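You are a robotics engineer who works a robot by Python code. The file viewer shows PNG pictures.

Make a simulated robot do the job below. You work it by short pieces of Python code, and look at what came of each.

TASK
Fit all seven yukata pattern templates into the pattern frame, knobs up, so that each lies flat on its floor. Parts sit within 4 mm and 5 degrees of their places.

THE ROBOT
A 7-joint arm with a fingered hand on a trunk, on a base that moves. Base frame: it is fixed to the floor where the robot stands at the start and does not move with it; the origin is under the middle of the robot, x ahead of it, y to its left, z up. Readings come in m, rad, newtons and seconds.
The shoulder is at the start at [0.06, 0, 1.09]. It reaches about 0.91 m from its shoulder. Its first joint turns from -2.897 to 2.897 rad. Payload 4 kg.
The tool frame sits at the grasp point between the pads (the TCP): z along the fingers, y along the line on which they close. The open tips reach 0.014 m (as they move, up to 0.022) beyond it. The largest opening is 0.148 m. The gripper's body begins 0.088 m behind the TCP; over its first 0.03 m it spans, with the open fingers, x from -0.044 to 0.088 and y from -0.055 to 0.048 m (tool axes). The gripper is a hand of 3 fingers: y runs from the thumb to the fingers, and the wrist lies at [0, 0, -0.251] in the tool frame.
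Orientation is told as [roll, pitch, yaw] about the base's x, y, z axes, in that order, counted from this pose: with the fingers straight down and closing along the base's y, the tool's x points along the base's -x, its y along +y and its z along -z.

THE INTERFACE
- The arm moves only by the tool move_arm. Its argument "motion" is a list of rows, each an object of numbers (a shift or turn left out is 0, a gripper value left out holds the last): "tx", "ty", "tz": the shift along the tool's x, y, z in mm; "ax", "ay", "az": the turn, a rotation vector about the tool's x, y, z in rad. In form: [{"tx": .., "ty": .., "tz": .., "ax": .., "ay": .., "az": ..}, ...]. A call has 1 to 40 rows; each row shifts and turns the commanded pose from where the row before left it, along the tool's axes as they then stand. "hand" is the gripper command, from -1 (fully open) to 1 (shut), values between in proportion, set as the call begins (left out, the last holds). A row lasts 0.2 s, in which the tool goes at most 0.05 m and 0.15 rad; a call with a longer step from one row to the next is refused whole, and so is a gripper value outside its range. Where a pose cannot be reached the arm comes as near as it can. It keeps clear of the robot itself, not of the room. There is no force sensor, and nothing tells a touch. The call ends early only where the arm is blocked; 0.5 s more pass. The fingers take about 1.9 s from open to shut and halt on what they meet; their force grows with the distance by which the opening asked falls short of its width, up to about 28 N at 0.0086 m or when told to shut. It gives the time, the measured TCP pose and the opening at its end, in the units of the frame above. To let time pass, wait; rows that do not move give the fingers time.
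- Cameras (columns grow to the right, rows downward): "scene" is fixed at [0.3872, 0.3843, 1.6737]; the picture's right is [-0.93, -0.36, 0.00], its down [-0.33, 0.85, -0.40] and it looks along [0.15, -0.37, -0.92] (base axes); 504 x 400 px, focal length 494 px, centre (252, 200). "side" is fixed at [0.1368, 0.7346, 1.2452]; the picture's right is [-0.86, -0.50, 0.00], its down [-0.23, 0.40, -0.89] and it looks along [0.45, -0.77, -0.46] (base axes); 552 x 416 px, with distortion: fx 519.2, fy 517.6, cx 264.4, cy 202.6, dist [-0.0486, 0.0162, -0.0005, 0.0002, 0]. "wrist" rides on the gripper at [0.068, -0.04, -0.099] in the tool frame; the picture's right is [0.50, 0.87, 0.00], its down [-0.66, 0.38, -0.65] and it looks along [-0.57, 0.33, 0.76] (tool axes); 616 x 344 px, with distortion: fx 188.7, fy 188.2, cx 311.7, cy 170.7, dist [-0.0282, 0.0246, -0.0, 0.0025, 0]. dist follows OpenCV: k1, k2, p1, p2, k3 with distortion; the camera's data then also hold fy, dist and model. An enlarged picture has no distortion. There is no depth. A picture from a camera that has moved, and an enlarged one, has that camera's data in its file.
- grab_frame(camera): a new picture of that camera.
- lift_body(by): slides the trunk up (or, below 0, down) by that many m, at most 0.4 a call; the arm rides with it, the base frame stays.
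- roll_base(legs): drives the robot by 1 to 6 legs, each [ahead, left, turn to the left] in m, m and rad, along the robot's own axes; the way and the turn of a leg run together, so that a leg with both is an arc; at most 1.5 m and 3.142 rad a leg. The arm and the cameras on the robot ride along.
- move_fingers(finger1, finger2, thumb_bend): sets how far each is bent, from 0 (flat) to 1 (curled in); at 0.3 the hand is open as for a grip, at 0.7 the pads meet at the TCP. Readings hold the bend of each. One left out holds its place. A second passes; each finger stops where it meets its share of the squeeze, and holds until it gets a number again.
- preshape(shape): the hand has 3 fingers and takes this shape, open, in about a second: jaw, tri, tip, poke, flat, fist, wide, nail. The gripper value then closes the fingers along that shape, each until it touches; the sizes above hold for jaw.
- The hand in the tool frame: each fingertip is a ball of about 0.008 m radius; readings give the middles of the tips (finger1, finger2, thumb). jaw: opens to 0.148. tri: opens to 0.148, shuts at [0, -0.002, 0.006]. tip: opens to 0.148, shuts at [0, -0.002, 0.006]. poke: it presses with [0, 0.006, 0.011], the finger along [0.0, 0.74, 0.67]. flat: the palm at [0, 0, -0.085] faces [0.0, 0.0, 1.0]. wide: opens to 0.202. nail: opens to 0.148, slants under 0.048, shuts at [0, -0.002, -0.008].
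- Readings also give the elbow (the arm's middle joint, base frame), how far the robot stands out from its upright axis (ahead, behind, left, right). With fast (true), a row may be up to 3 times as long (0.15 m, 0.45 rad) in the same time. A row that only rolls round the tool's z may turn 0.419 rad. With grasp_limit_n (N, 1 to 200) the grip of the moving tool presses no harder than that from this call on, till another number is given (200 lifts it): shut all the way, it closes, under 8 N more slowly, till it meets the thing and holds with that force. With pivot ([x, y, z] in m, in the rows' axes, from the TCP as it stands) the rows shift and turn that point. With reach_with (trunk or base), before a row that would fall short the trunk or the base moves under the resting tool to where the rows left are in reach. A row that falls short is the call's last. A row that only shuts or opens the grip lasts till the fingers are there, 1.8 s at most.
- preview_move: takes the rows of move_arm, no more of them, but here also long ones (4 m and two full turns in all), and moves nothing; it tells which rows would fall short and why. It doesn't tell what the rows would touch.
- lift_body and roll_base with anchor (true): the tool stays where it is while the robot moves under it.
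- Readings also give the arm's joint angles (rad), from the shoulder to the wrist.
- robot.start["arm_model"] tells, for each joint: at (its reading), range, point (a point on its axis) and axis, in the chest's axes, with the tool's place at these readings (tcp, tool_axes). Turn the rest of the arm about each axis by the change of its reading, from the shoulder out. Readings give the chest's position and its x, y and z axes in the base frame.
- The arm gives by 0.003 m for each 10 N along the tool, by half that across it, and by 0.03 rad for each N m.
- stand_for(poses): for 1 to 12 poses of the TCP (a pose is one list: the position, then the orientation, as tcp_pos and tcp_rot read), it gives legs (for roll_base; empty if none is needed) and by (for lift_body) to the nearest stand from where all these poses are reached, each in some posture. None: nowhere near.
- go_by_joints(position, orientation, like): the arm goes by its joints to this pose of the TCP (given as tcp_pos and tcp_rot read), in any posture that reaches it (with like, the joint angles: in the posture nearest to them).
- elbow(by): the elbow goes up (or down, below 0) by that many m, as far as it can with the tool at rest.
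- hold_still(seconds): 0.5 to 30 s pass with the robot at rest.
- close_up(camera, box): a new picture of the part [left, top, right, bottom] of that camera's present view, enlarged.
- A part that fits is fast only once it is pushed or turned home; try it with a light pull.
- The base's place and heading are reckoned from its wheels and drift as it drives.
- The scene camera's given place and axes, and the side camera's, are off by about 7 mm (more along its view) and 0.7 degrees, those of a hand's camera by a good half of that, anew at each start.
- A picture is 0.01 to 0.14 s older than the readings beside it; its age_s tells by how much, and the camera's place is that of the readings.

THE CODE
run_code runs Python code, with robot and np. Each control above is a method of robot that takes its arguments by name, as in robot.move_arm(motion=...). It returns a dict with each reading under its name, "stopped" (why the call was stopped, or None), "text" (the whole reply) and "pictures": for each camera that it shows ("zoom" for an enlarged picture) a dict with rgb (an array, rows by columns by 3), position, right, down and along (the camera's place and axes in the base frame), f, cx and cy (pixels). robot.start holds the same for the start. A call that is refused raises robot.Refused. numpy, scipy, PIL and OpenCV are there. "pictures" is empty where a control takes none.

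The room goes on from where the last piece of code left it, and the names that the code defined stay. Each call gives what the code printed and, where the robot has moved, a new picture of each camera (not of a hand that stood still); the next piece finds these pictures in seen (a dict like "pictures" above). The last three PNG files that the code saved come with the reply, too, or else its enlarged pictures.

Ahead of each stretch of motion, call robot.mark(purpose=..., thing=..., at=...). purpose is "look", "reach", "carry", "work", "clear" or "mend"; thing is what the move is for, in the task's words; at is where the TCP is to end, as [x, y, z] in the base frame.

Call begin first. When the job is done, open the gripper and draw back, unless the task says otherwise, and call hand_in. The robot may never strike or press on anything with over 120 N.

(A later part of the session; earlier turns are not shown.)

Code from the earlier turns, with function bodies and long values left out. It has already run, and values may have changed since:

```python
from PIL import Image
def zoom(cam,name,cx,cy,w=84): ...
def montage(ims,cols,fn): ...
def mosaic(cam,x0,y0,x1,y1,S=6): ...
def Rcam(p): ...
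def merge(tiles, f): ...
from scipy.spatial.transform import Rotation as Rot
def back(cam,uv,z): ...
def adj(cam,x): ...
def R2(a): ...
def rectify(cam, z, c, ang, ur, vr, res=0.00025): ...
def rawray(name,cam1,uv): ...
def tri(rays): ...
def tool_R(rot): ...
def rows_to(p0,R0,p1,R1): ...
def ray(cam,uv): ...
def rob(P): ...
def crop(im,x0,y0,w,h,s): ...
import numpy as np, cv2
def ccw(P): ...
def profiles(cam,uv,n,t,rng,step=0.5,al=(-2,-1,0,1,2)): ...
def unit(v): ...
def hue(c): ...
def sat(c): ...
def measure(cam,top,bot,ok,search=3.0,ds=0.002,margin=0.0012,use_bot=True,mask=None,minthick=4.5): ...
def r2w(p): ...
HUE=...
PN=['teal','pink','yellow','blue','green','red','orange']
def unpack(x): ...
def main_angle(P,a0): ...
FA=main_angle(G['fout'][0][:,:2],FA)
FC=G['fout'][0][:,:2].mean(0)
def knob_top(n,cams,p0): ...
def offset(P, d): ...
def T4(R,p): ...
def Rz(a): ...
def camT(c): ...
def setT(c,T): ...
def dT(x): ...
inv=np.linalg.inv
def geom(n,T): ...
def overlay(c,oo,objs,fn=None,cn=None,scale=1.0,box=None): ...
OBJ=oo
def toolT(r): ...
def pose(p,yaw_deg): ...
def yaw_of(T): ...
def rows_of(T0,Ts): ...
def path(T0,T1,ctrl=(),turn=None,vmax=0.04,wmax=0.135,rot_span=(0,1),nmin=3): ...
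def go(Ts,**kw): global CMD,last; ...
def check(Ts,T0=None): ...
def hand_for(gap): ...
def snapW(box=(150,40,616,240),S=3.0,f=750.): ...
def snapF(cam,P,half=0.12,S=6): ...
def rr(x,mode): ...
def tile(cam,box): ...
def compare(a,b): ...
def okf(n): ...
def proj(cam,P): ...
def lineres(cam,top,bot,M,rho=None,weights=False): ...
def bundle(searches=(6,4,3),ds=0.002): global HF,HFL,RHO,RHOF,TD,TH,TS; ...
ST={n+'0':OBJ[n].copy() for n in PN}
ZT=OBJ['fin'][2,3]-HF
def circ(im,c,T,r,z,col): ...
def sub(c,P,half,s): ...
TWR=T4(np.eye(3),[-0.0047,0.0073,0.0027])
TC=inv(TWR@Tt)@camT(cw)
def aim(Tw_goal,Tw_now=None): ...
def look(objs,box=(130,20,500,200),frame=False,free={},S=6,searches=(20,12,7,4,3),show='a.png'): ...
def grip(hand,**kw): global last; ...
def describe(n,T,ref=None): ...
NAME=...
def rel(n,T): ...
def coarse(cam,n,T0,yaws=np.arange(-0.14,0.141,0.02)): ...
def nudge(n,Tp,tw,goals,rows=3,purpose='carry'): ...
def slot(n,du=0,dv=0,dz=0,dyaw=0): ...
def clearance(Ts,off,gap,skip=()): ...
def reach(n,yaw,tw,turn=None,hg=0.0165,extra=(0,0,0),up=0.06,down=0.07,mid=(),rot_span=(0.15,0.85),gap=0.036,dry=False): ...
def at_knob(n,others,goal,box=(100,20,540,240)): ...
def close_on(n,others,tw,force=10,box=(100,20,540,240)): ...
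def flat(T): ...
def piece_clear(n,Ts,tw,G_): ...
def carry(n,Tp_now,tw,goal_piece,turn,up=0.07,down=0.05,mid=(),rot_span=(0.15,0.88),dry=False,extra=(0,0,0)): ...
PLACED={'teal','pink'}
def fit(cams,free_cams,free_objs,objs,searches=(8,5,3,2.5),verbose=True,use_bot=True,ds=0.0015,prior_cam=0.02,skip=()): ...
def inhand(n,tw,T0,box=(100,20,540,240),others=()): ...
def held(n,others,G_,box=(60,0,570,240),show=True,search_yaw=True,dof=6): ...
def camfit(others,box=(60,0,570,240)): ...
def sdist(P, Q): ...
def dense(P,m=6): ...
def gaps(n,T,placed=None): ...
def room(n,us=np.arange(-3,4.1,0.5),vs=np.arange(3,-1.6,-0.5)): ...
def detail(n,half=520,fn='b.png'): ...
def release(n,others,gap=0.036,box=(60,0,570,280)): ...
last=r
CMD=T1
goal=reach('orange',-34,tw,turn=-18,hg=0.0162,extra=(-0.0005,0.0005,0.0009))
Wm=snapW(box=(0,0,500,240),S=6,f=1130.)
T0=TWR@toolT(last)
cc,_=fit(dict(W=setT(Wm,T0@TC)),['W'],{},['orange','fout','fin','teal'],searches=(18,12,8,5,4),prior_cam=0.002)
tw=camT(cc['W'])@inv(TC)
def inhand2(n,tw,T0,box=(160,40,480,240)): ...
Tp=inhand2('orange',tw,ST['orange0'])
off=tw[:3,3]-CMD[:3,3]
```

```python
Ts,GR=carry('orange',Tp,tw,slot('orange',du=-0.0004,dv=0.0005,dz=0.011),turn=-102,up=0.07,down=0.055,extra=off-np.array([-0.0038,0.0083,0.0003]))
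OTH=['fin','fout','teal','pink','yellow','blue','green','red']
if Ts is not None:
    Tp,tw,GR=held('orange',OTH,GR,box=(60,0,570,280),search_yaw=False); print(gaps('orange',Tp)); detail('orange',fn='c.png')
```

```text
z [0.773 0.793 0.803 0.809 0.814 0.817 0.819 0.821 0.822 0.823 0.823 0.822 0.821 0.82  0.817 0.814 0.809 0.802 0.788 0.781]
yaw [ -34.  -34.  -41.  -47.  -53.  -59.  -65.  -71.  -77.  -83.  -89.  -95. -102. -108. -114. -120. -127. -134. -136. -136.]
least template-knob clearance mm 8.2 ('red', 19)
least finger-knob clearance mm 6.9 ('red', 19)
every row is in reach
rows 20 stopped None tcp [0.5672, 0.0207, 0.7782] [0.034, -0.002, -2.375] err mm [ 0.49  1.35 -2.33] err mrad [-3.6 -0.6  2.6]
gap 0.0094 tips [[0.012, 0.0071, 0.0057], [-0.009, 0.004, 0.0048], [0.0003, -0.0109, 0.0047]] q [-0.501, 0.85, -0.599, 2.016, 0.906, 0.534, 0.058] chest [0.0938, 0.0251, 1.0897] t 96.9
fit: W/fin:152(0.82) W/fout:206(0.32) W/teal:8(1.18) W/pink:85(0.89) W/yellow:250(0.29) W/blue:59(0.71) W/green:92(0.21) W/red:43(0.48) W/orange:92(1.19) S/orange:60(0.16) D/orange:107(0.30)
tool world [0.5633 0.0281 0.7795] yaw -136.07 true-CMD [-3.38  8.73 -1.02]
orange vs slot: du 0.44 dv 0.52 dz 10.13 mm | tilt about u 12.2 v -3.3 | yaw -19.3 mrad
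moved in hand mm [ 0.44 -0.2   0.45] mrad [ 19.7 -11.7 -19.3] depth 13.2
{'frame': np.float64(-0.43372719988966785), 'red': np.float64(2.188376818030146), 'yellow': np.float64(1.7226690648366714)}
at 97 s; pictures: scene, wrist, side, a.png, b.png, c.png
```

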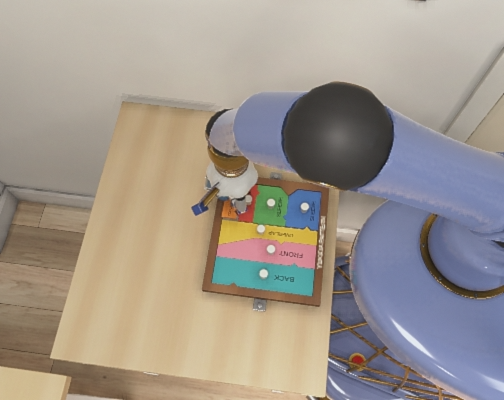

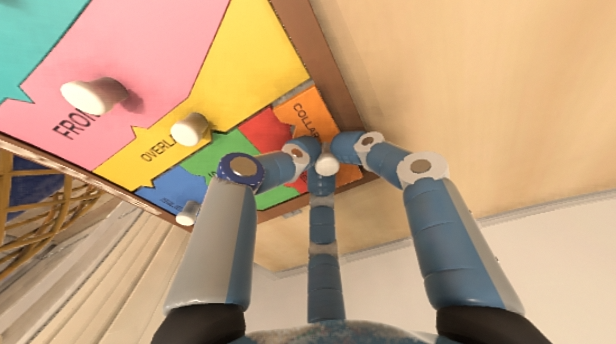

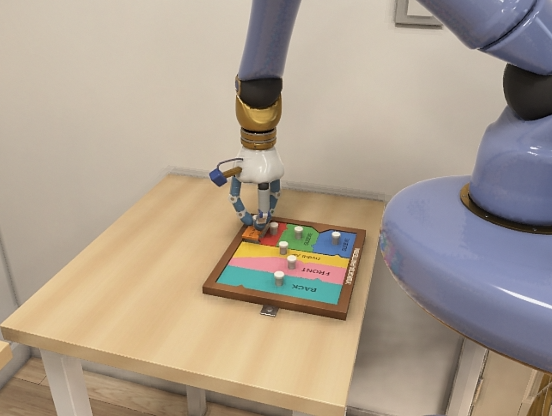

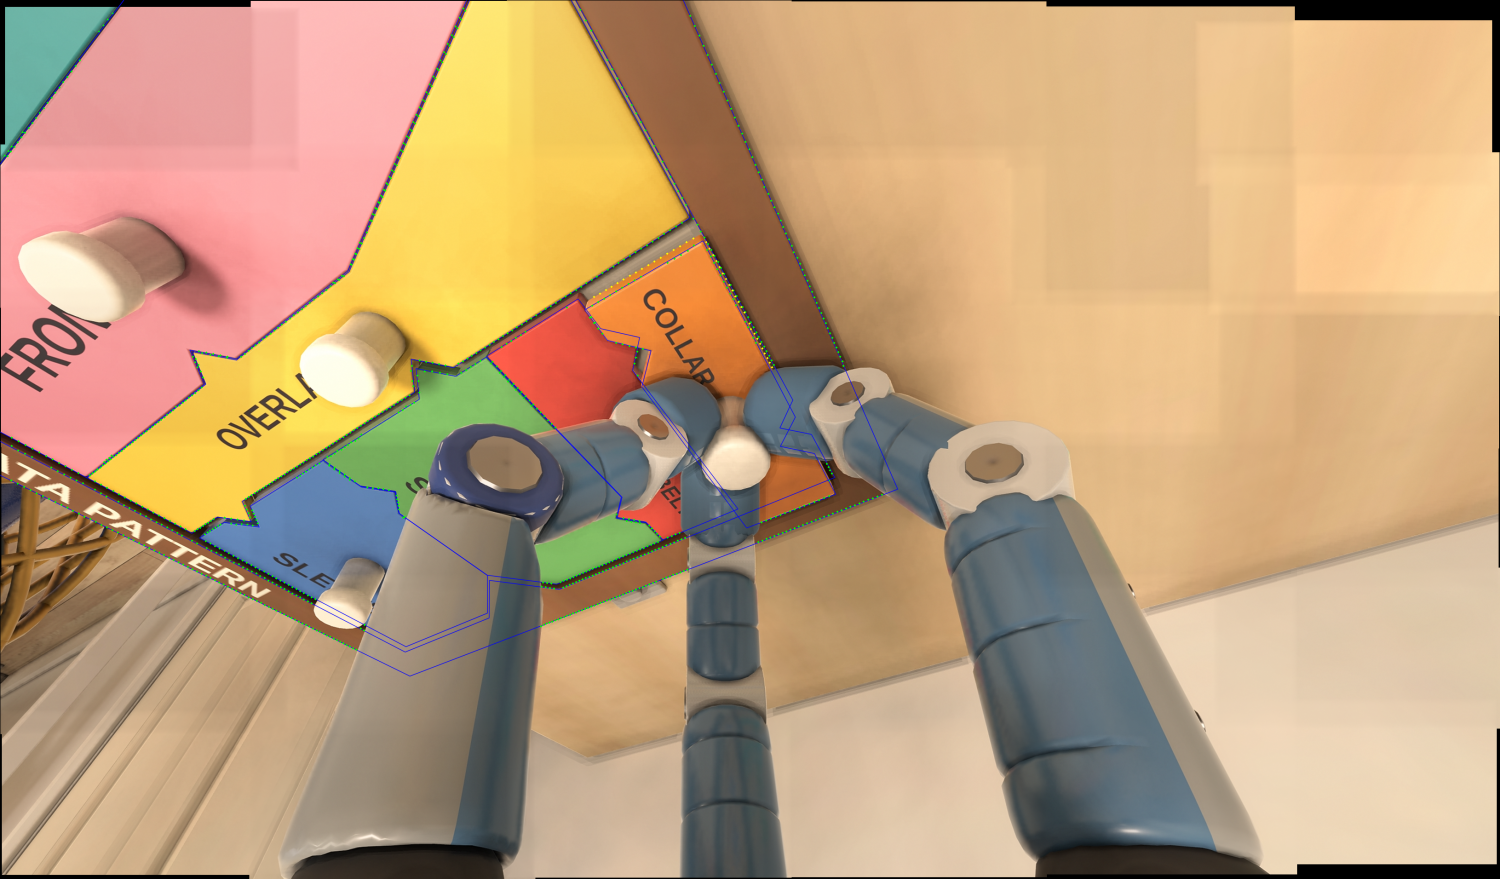

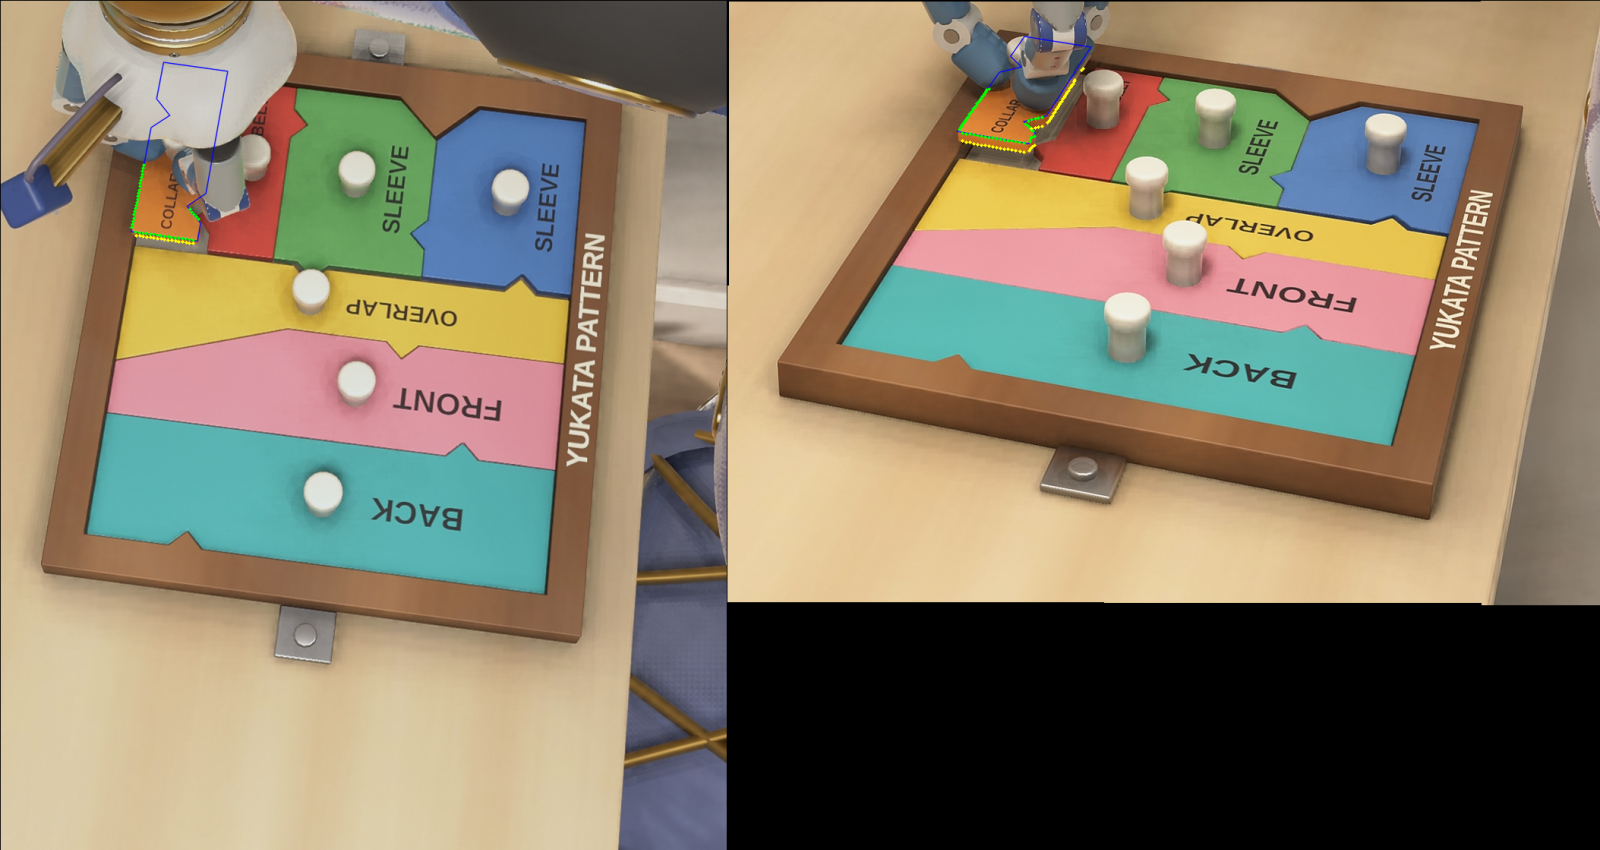

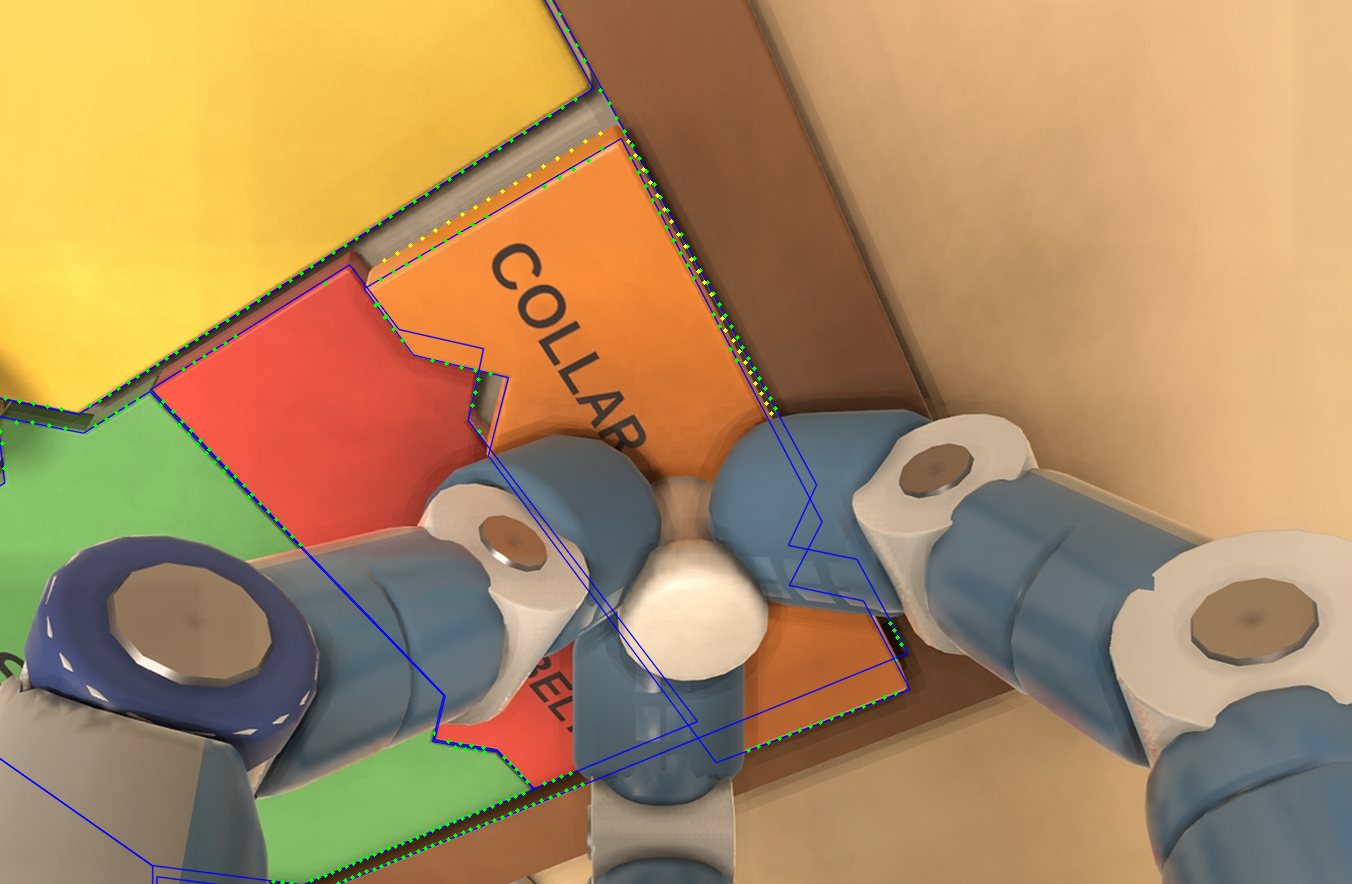

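```python
nudge('orange',Tp,tw,[(slot('orange',du=-0.00105,dv=0.0005,dz=0.007),2)])
Tp,tw,GR=held('orange',OTH,GR,box=(60,0,570,280),search_yaw=False,show=False); print(gaps('orange',Tp)); detail('orange',fn='a.png')
```

```text
rows 2 stopped None tcp [0.5661, 0.02, 0.7749] [0.038, -0.007, -2.362] err mm [ 0.84  0.9  -2.49] err mrad [ 2.7 -0.1 -3.7]
gap 0.0094 tips [[0.012, 0.0071, 0.0057], [-0.009, 0.004, 0.0048], [0.0003, -0.0109, 0.0047]] q [-0.499, 0.852, -0.59, 2.025, 0.909, 0.513, 0.042] chest [0.094, 0.0251, 1.0896] t 97.7
fit: W/fin:125(1.03) W/fout:203(0.35) W/teal:1(0.92) W/pink:75(1.02) W/yellow:181(0.22) W/blue:59(0.73) W/green:87(0.16) W/red:43(0.44) W/orange:79(0.91) S/orange:60(0.34) D/orange:96(0.28)
tool world [0.5613 0.0277 0.7769] yaw -135.2 true-CMD [-4.01  8.65 -0.51]
orange vs slot: du -1.54 dv 0.61 dz 7.50 mm | tilt about u 2.8 v 1.8 | yaw -4.1 mrad
moved in hand mm [ 0.08  0.   -0.  ] mrad [-0.5  6.7 -0.1] depth 13.2
{'frame': np.float64(1.353623963906032), 'red': np.float64(0.8347303059514956), 'yellow': np.float64(1.8392942861647372)}
at 98 s; pictures: scene, wrist, side, a.png
```

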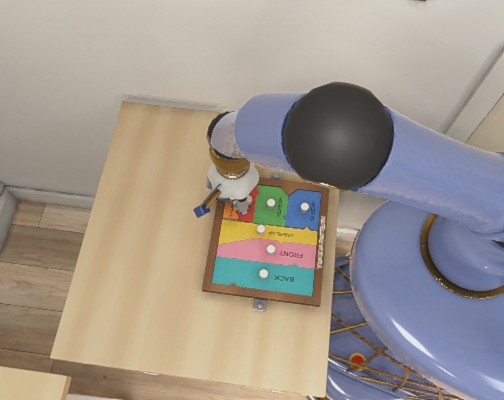

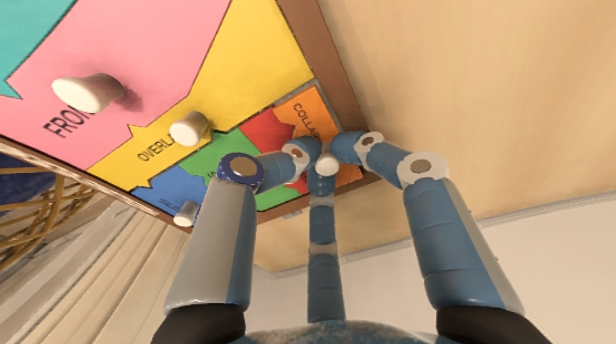

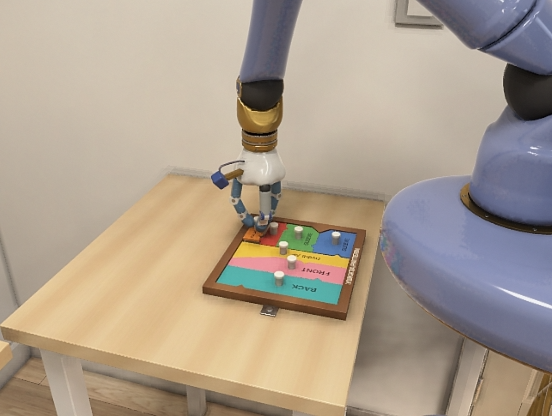

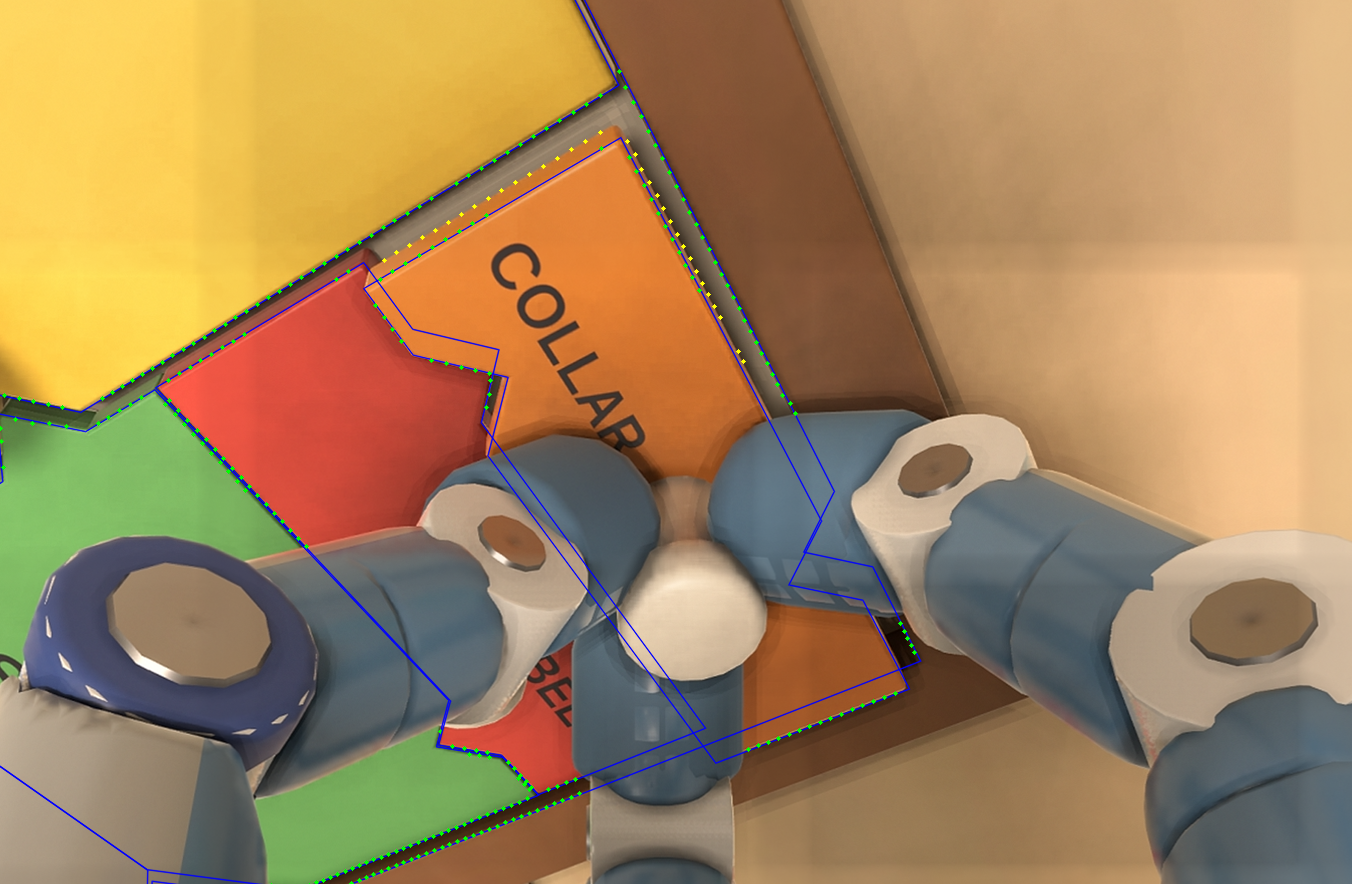

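```python
nudge('orange',Tp,tw,[(slot('orange',du=-0.0013,dv=0.0005,dz=0.0013,dyaw=-0.002),4)])
PLACED.add('orange')
Tp,tw,GR=held('orange',OTH,GR,box=(60,0,570,280),search_yaw=False,show=True); print(gaps('orange',Tp)); detail('orange',fn='a.png')
```

```text
rows 4 stopped None tcp [0.5658, 0.0197, 0.7707] [0.04, -0.003, -2.359] err mm [ 0.3   0.62 -0.48] err mrad [ 6.4 -1.9 -2.8]
gap 0.009 tips [[0.012, 0.0071, 0.0057], [-0.009, 0.004, 0.0048], [0.0003, -0.0109, 0.0047]] q [-0.49, 0.864, -0.578, 2.018, 0.918, 0.504, 0.035] chest [0.0939, 0.0253, 1.0896] t 98.8
fit: W/fin:157(0.91) W/fout:192(0.33) W/pink:72(1.11) W/yellow:196(0.17) W/blue:62(0.89) W/green:90(0.46) W/red:45(0.47) W/orange:49(0.36) S/orange:26(1.24) D/orange:55(0.33)
tool world [0.5623 0.0282 0.7716] yaw -135.17 true-CMD [-3.22  9.1   0.45]
orange vs slot: du -0.72 dv 0.86 dz 2.13 mm | tilt about u -16.9 v 1.7 | yaw 12.6 mrad
moved in hand mm [-0.28  0.07 -0.12] mrad [-20.3   0.5  16.2] depth 13.3
{'frame': np.float64(0.35582988292294593), 'red': np.float64(1.2155093941526323), 'yellow': np.float64(1.454249397979201)}
at 99 s; pictures: scene, wrist, side, b.png, a.png
```

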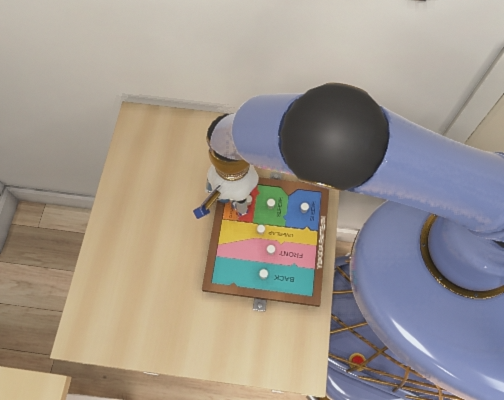

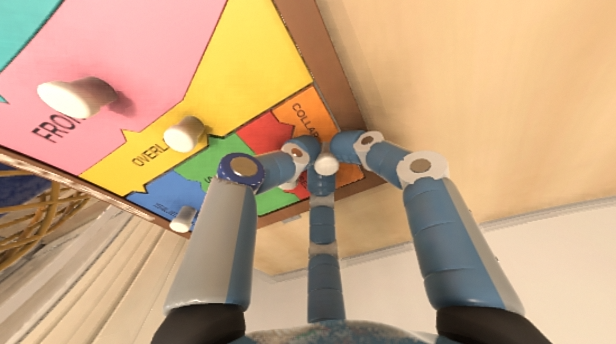

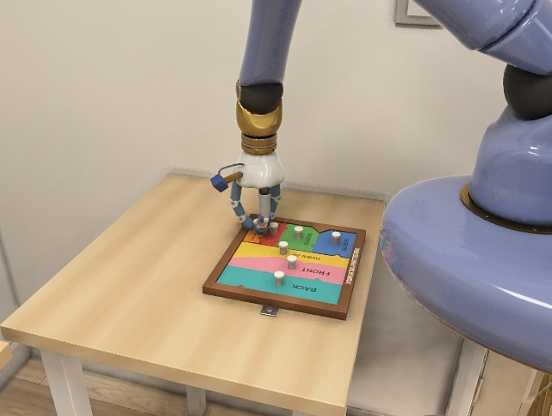

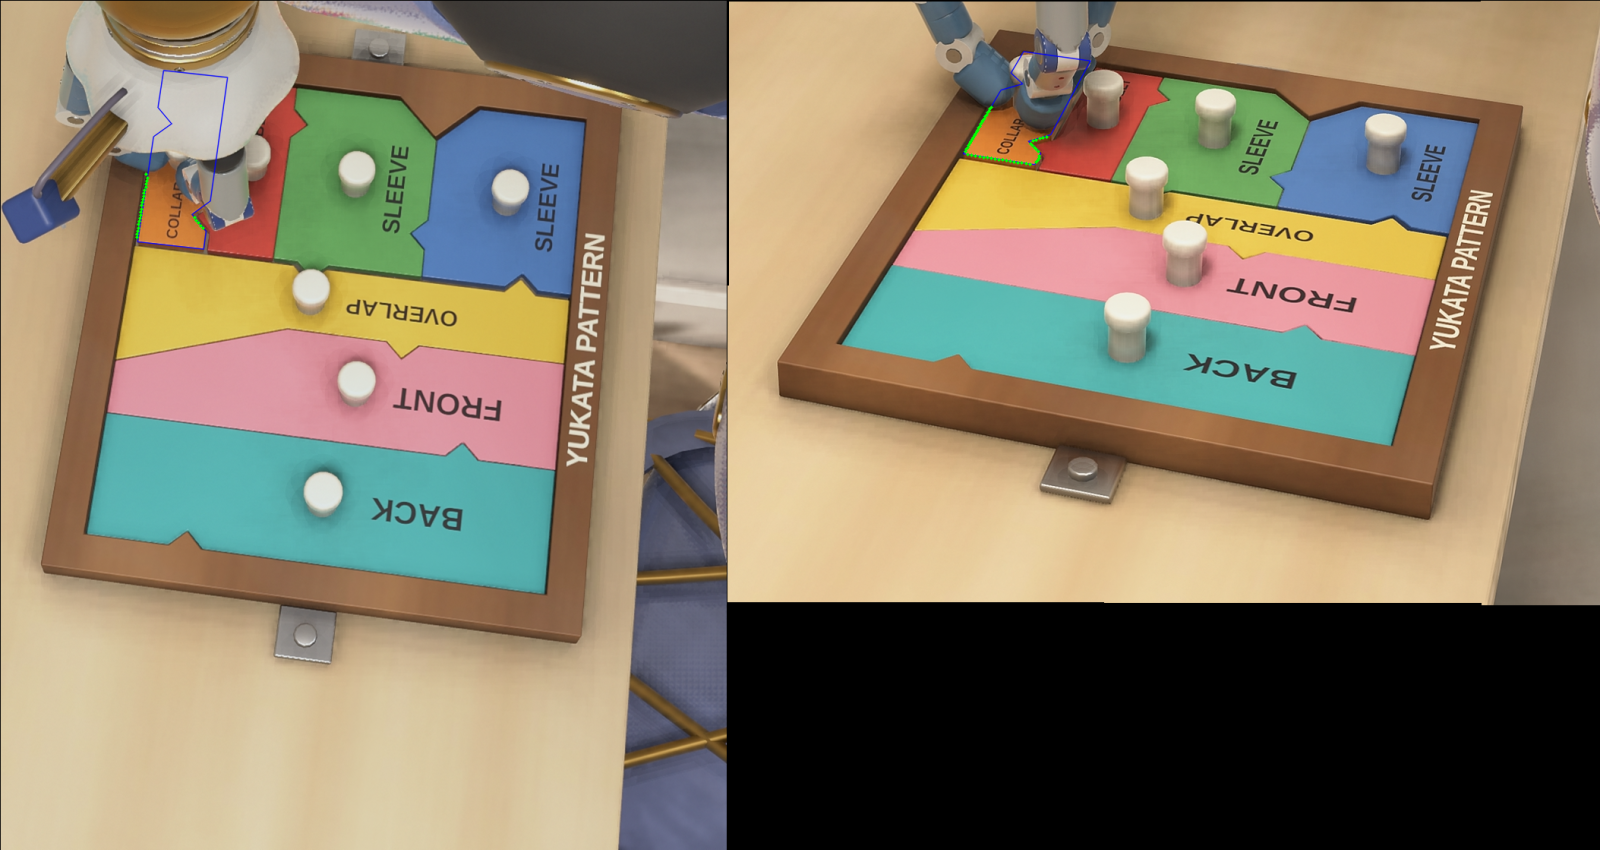

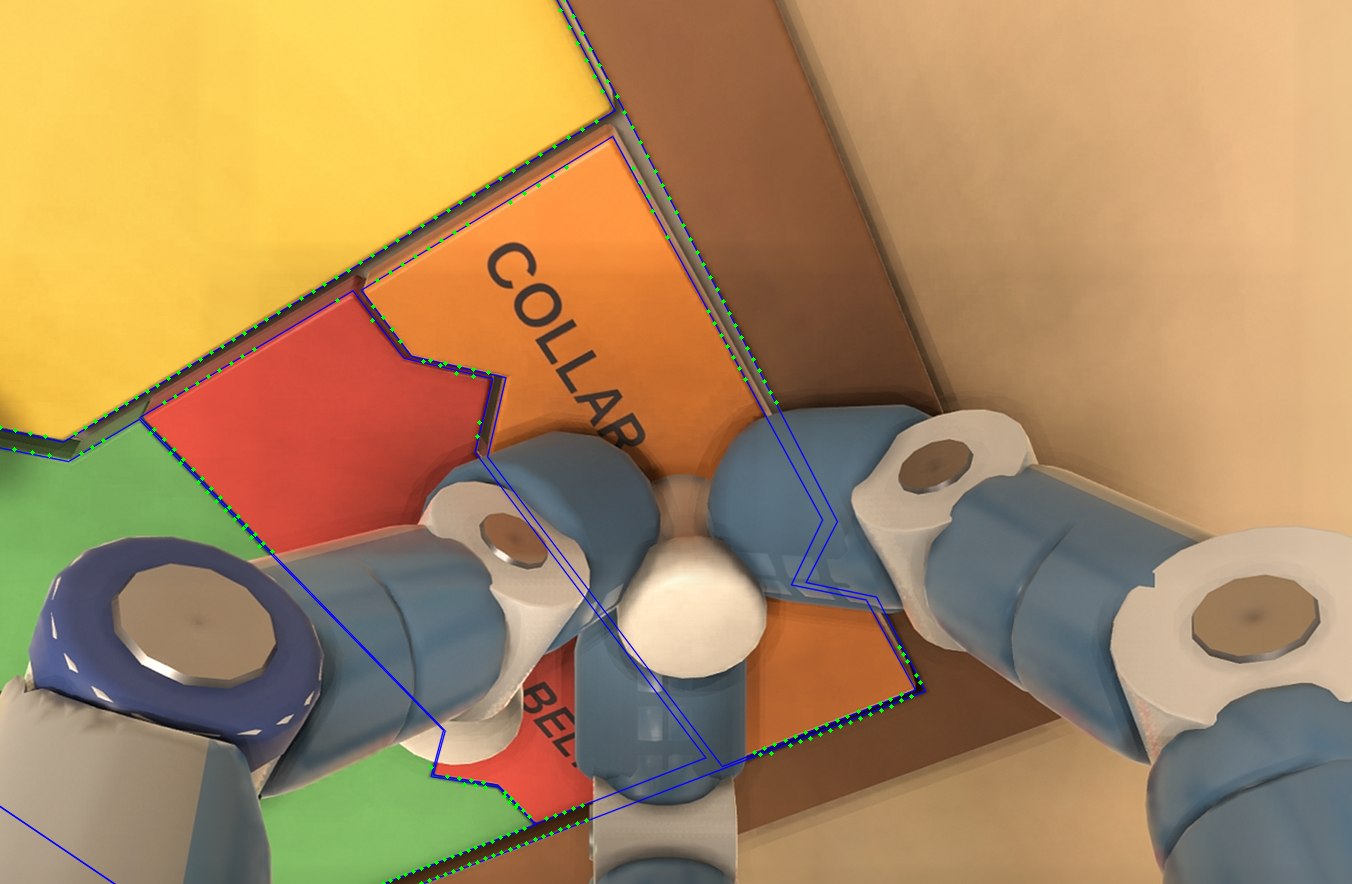

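```python
clearance([CMD],tw[:3,3]-CMD[:3,3],0.032,skip=['orange'])
T1=CMD.copy(); T1[2,3]+=0.002
robot.mark(purpose='clear',thing=NAME['orange'],at=T1[:3,3].tolist())
Th=CMD.copy(); Th[2,3]+=0.001
r=robot.move_arm(motion=rows_of(CMD,[Th,T1])+[{'tx':0}]*2,hand=hand_for(0.032)); last=r; CMD=T1
print(r['finger_gap'],r['tcp_pos'],r['stopped'])
Gd=GR.copy(); Gd[2,3]+=0.0035
Tp,tw,_=held('orange',OTH,Gd,box=(60,0,570,280),search_yaw=False,show=True); print(gaps('orange',Tp)); detail('orange',fn='a.png')
```

```text
least finger-knob clearance mm 8.6 ('red', 0)
0.0321 [0.5661, 0.0207, 0.7713] None
fit: W/fin:170(0.87) W/fout:193(0.35) W/pink:73(0.90) W/yellow:185(0.17) W/blue:55(0.82) W/green:81(0.30) W/red:52(1.02) W/orange:53(0.22) S/orange:50(0.43) D/orange:63(0.17)
tool world [0.562  0.0281 0.7733] yaw -135.18 true-CMD [-3.45  9.06  0.08]
orange vs slot: du -0.47 dv 1.00 dz -0.03 mm | tilt about u -1.6 v 4.7 | yaw 6.2 mrad
moved in hand mm [ 0.44  0.26 -0.29] mrad [15.3  2.9 -6.1] depth 17.1
{'frame': np.float64(0.25253284533838244), 'red': np.float64(1.3709400878654066), 'yellow': np.float64(1.400078369563095)}
at 101 s; pictures: scene, wrist, side, b.png, a.png
```

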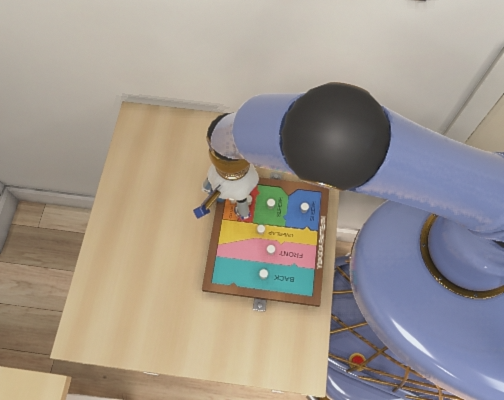

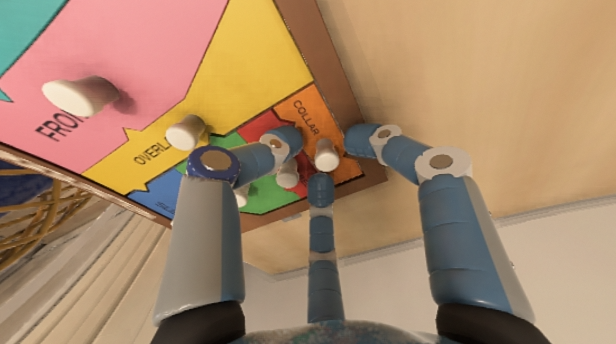

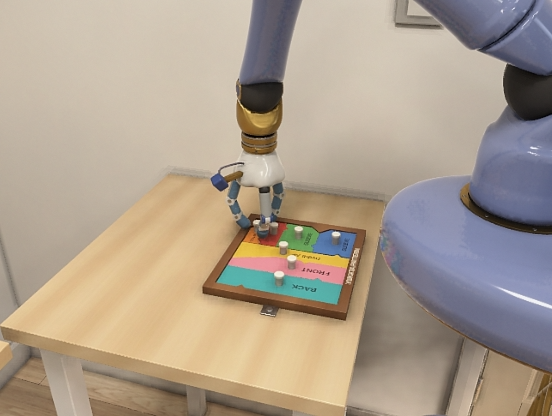

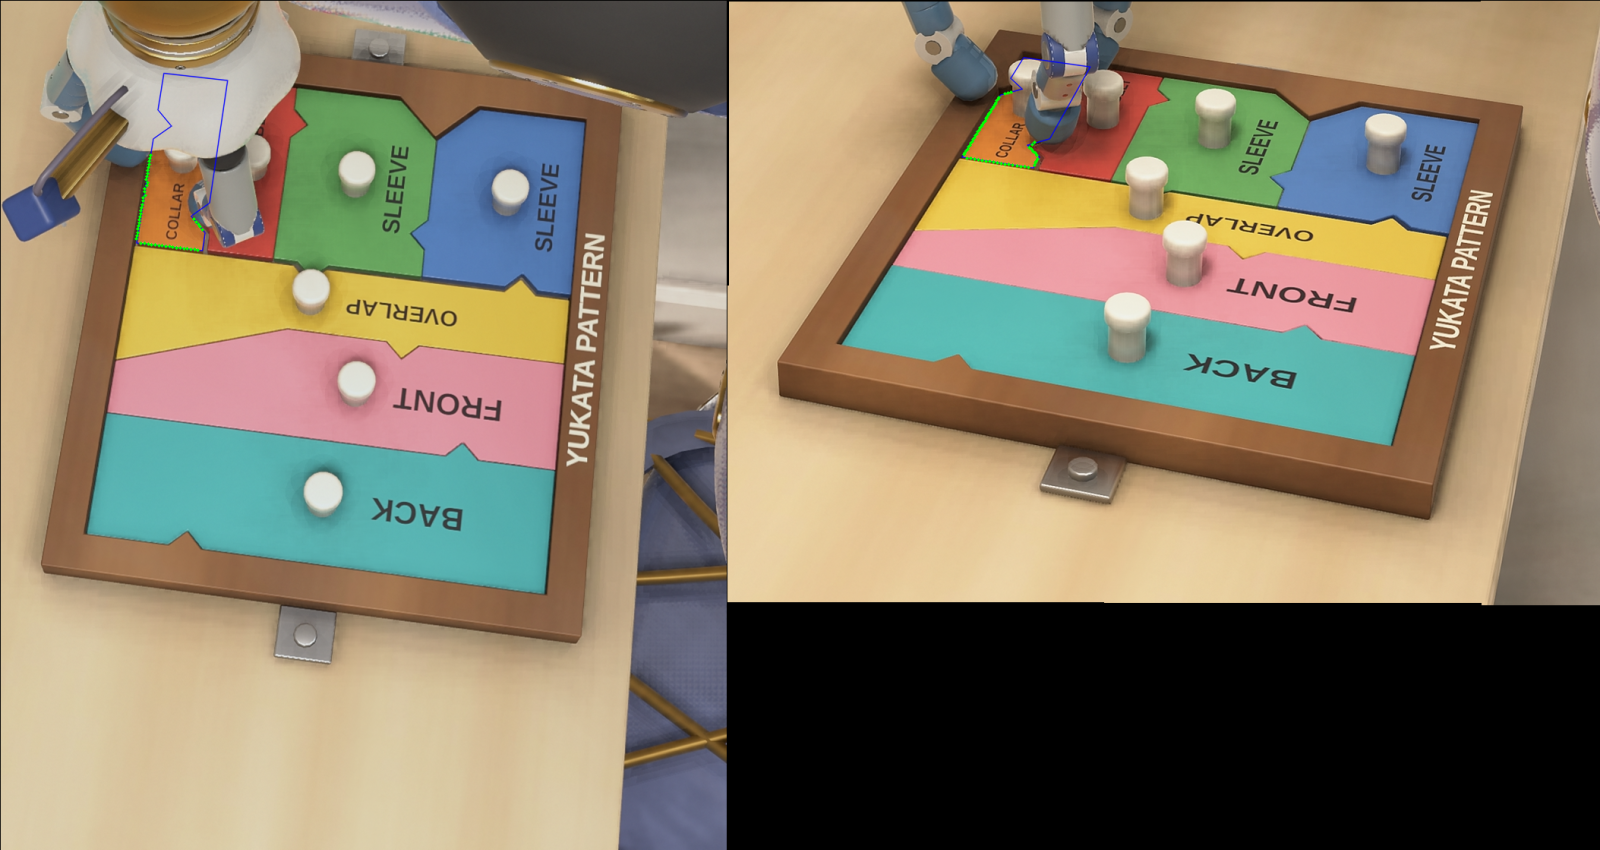

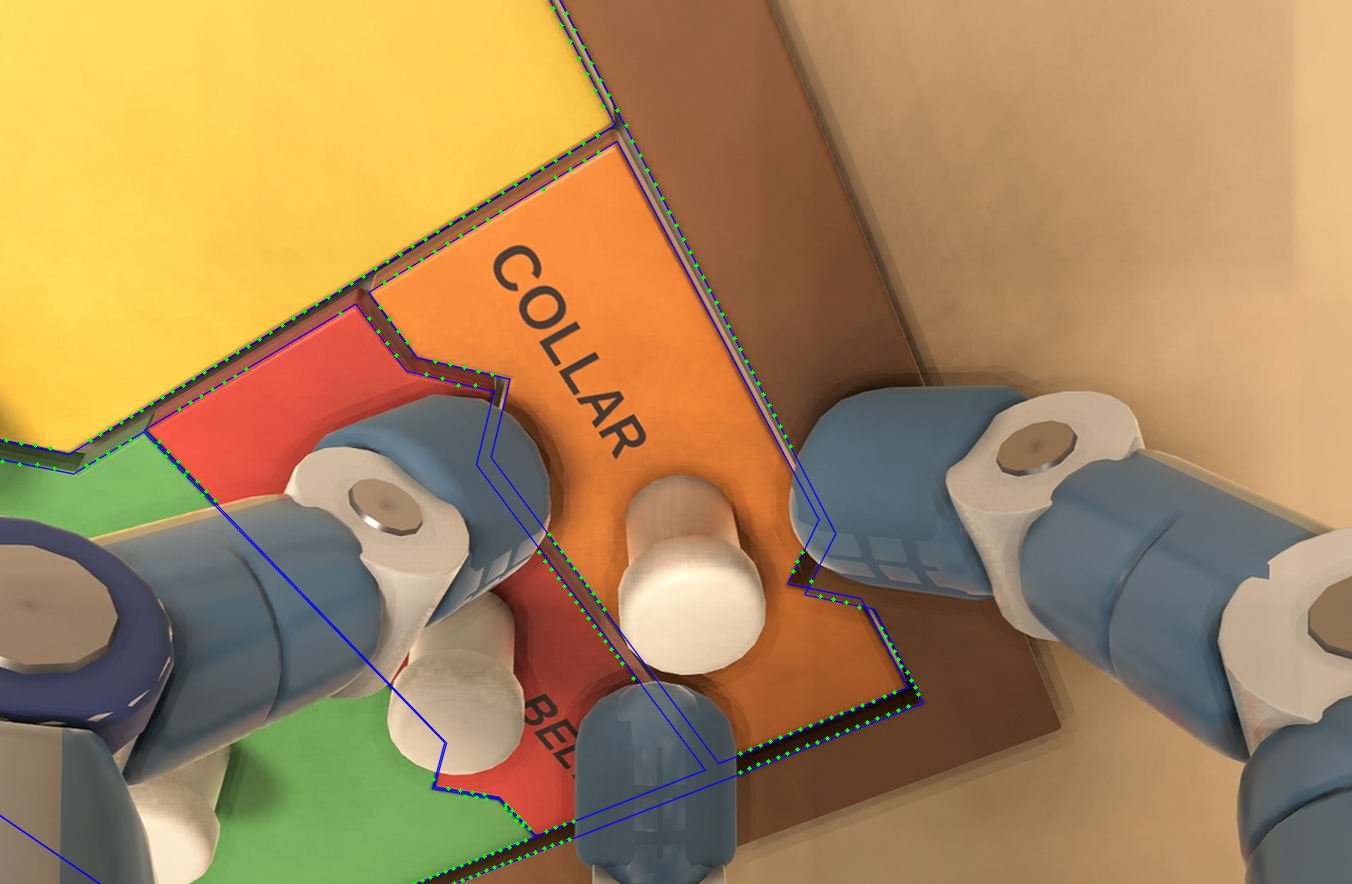

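```python
Tend=pose([0.575,-0.015,0.95],yaw_of(CMD))
robot.mark(purpose='clear',thing='pattern frame',at=Tend[:3,3].tolist())
Tm=CMD.copy(); Tm[2,3]+=0.04
Ts=path(CMD,Tm,vmax=0.025); clearance(Ts,tw[:3,3]-CMD[:3,3],0.032)
go(Ts)
go(path(CMD,Tend,ctrl=[CMD[:3,3]+[0,0,0.07]],vmax=0.04),hand=-1)
Wm=snapW(box=(60,0,570,240),S=6,f=1130.)
cc,_=fit(dict(W=setT(Wm,TWR@toolT(last)@TC)),['W'],{},['fin','fout']+PN,searches=(14,8,5,3),ds=0.003)
c0=np.r_[FC,ZT+0.015]; pts=np.array([c0+np.r_[R2(FA)@[a*0.12,b*0.13],0] for a in(-1,1) for b in(-1,1)])
cc['S']=snapF('scene',pts); cc['D']=snapF('side',pts)
for n in PN:
    c_,oo=fit(cc,[],{n:6},[n],searches=(4,3),verbose=False,prior_cam=0.01); rel(n,oo[n])
Image.fromarray(cc['S']['rgb']).save('a.png'); Image.fromarray(cc['D']['rgb'][:,:1200]).save('b.png')
```

```text
least finger-knob clearance mm 5.3 ('orange', 0)
rows 4 stopped None tcp [0.5658, 0.0202, 0.8112] [0.04, -0.001, -2.359] err mm [ 0.3   1.12 -1.98] err mrad [ 7.8 -3.3 -2.8]
gap 0.0321 tips [[0.0223, 0.012, 0.0063], [-0.0209, 0.0118, 0.0057], [-0.0001, -0.0232, 0.0061]] q [-0.557, 0.777, -0.667, 2.04, 0.827, 0.579, 0.106] chest [0.0937, 0.0252, 1.0896] t 101.9
rows 6 stopped None tcp [0.5758, -0.0145, 0.9503] [0.002, 0.004, -2.359] err mm [0.8 0.5 0.3] err mrad [ 1.4 -4.2 -2.8]
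gap 0.1461 tips [[0.0712, 0.0411, 0.0039], [-0.0701, 0.0408, 0.0056], [0.0, -0.0819, 0.0057]] q [-0.641, 0.552, -0.93, 1.922, 0.55, 0.941, 0.23] chest [0.0931, 0.0246, 1.0892] t 103.6
fit: W/fin:137(0.30) W/fout:157(0.37) W/teal:14(0.31) W/pink:43(0.22) W/yellow:97(0.31) W/blue:44(0.41) W/green:58(0.33) W/red:32(0.17) W/orange:43(0.32)
teal vs slot: du -0.03 dv -0.01 dz -0.05 mm | tilt about u 2.3 v 2.3 | yaw -0.1 mrad
pink vs slot: du -0.20 dv 1.34 dz -0.04 mm | tilt about u -10.8 v -1.2 | yaw -0.0 mrad
yellow vs slot: du -0.13 dv 1.75 dz 0.07 mm | tilt about u -2.3 v -0.1 | yaw -0.3 mrad
blue vs slot: du -0.41 dv 0.18 dz 0.06 mm | tilt about u -0.2 v 3.4 | yaw -0.4 mrad
green vs slot: du -1.35 dv 0.39 dz -0.03 mm | tilt about u -0.4 v -8.4 | yaw 2.2 mrad
red vs slot: du -1.77 dv 0.57 dz -0.07 mm | tilt about u -2.7 v 1.0 | yaw 0.6 mrad
orange vs slot: du -0.42 dv 1.05 dz -0.07 mm | tilt about u -2.2 v 10.2 | yaw 4.7 mrad
at 104 s; pictures: scene, wrist, side, a.png, b.png
```

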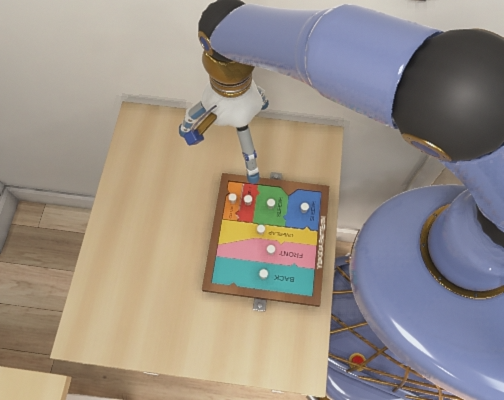

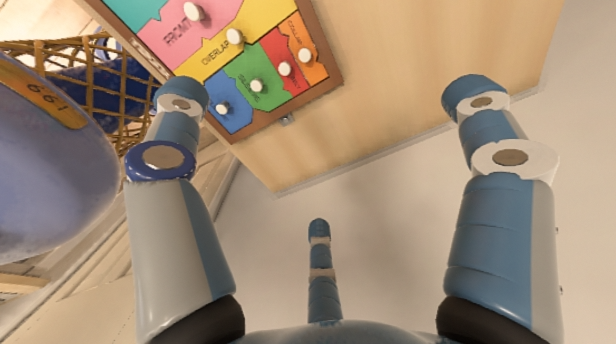

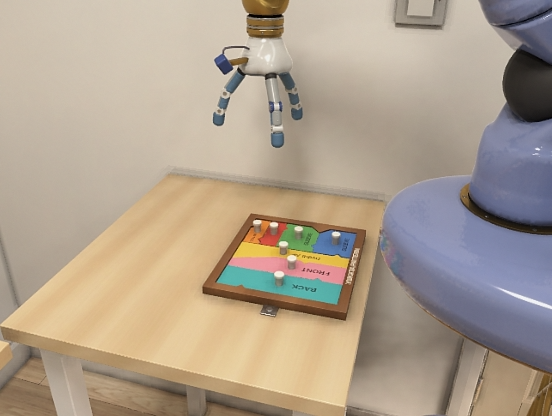

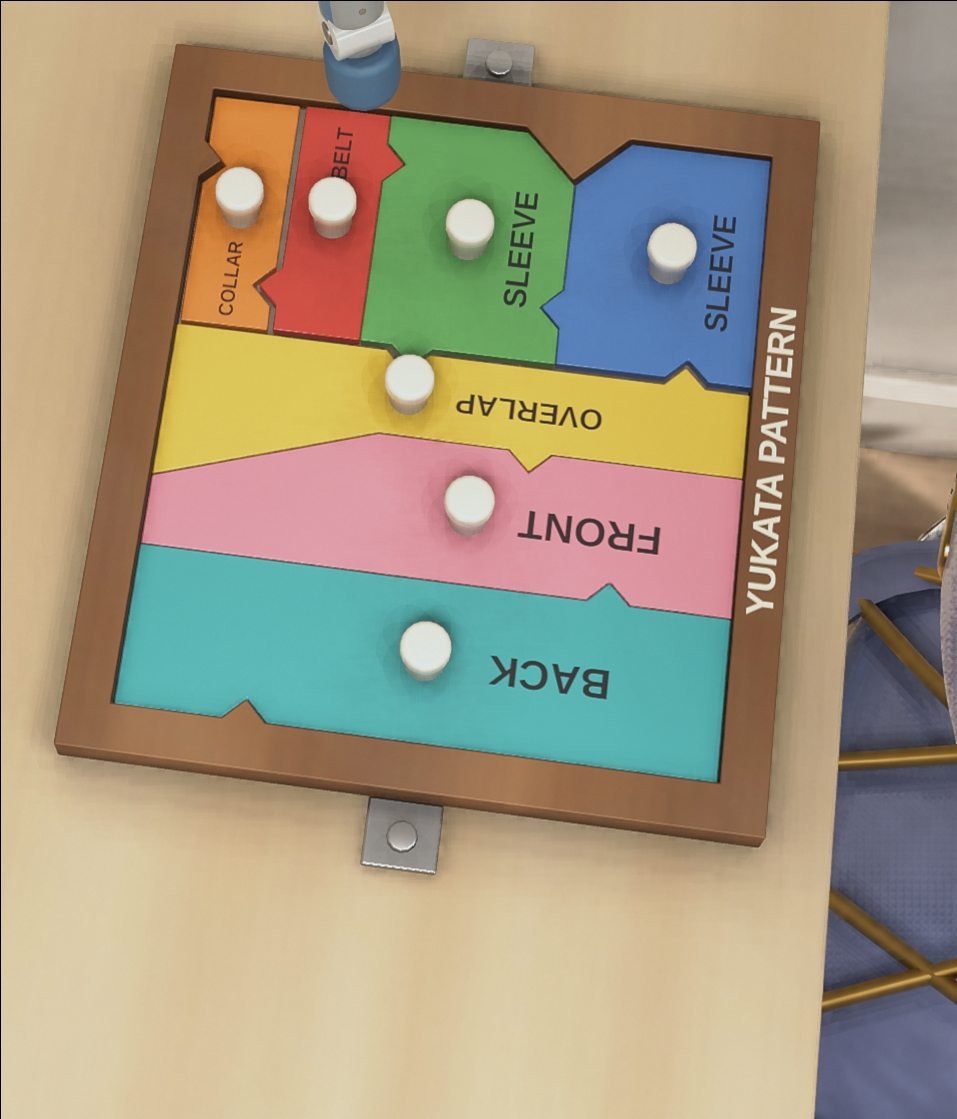

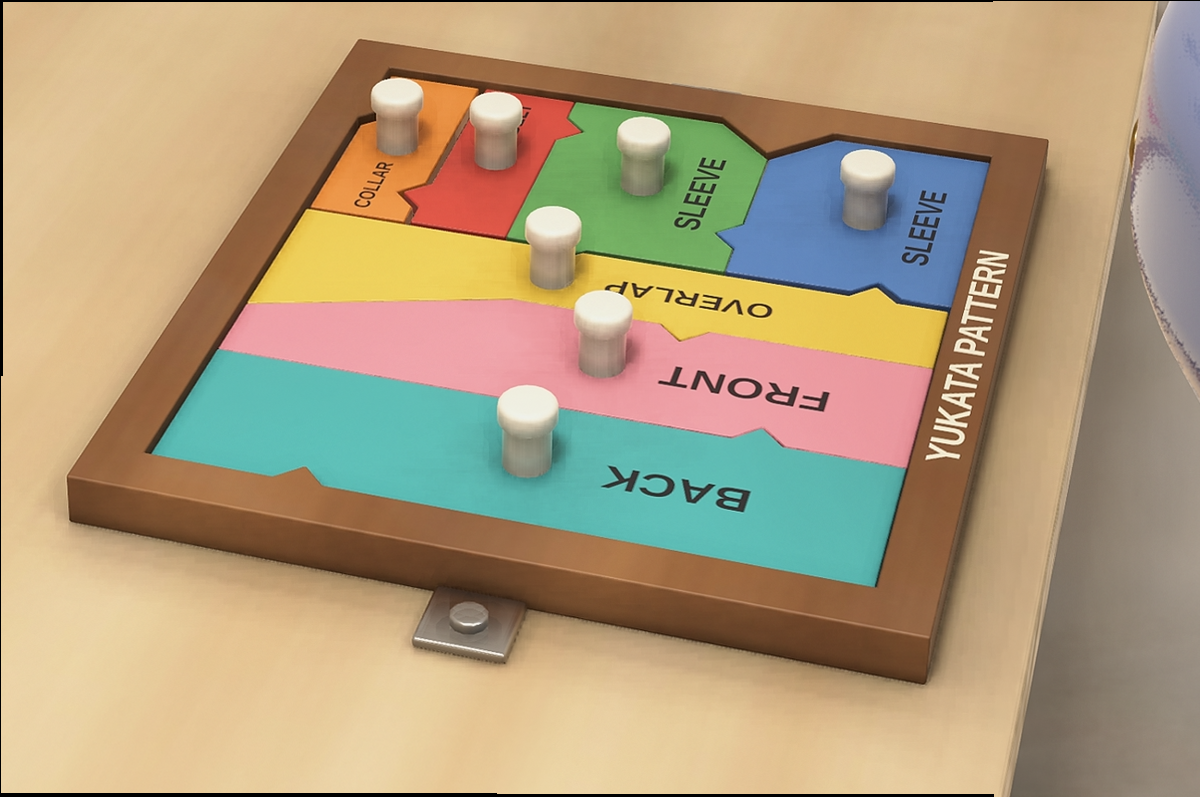

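Request:
hand_in()

```text
Handed in.
```

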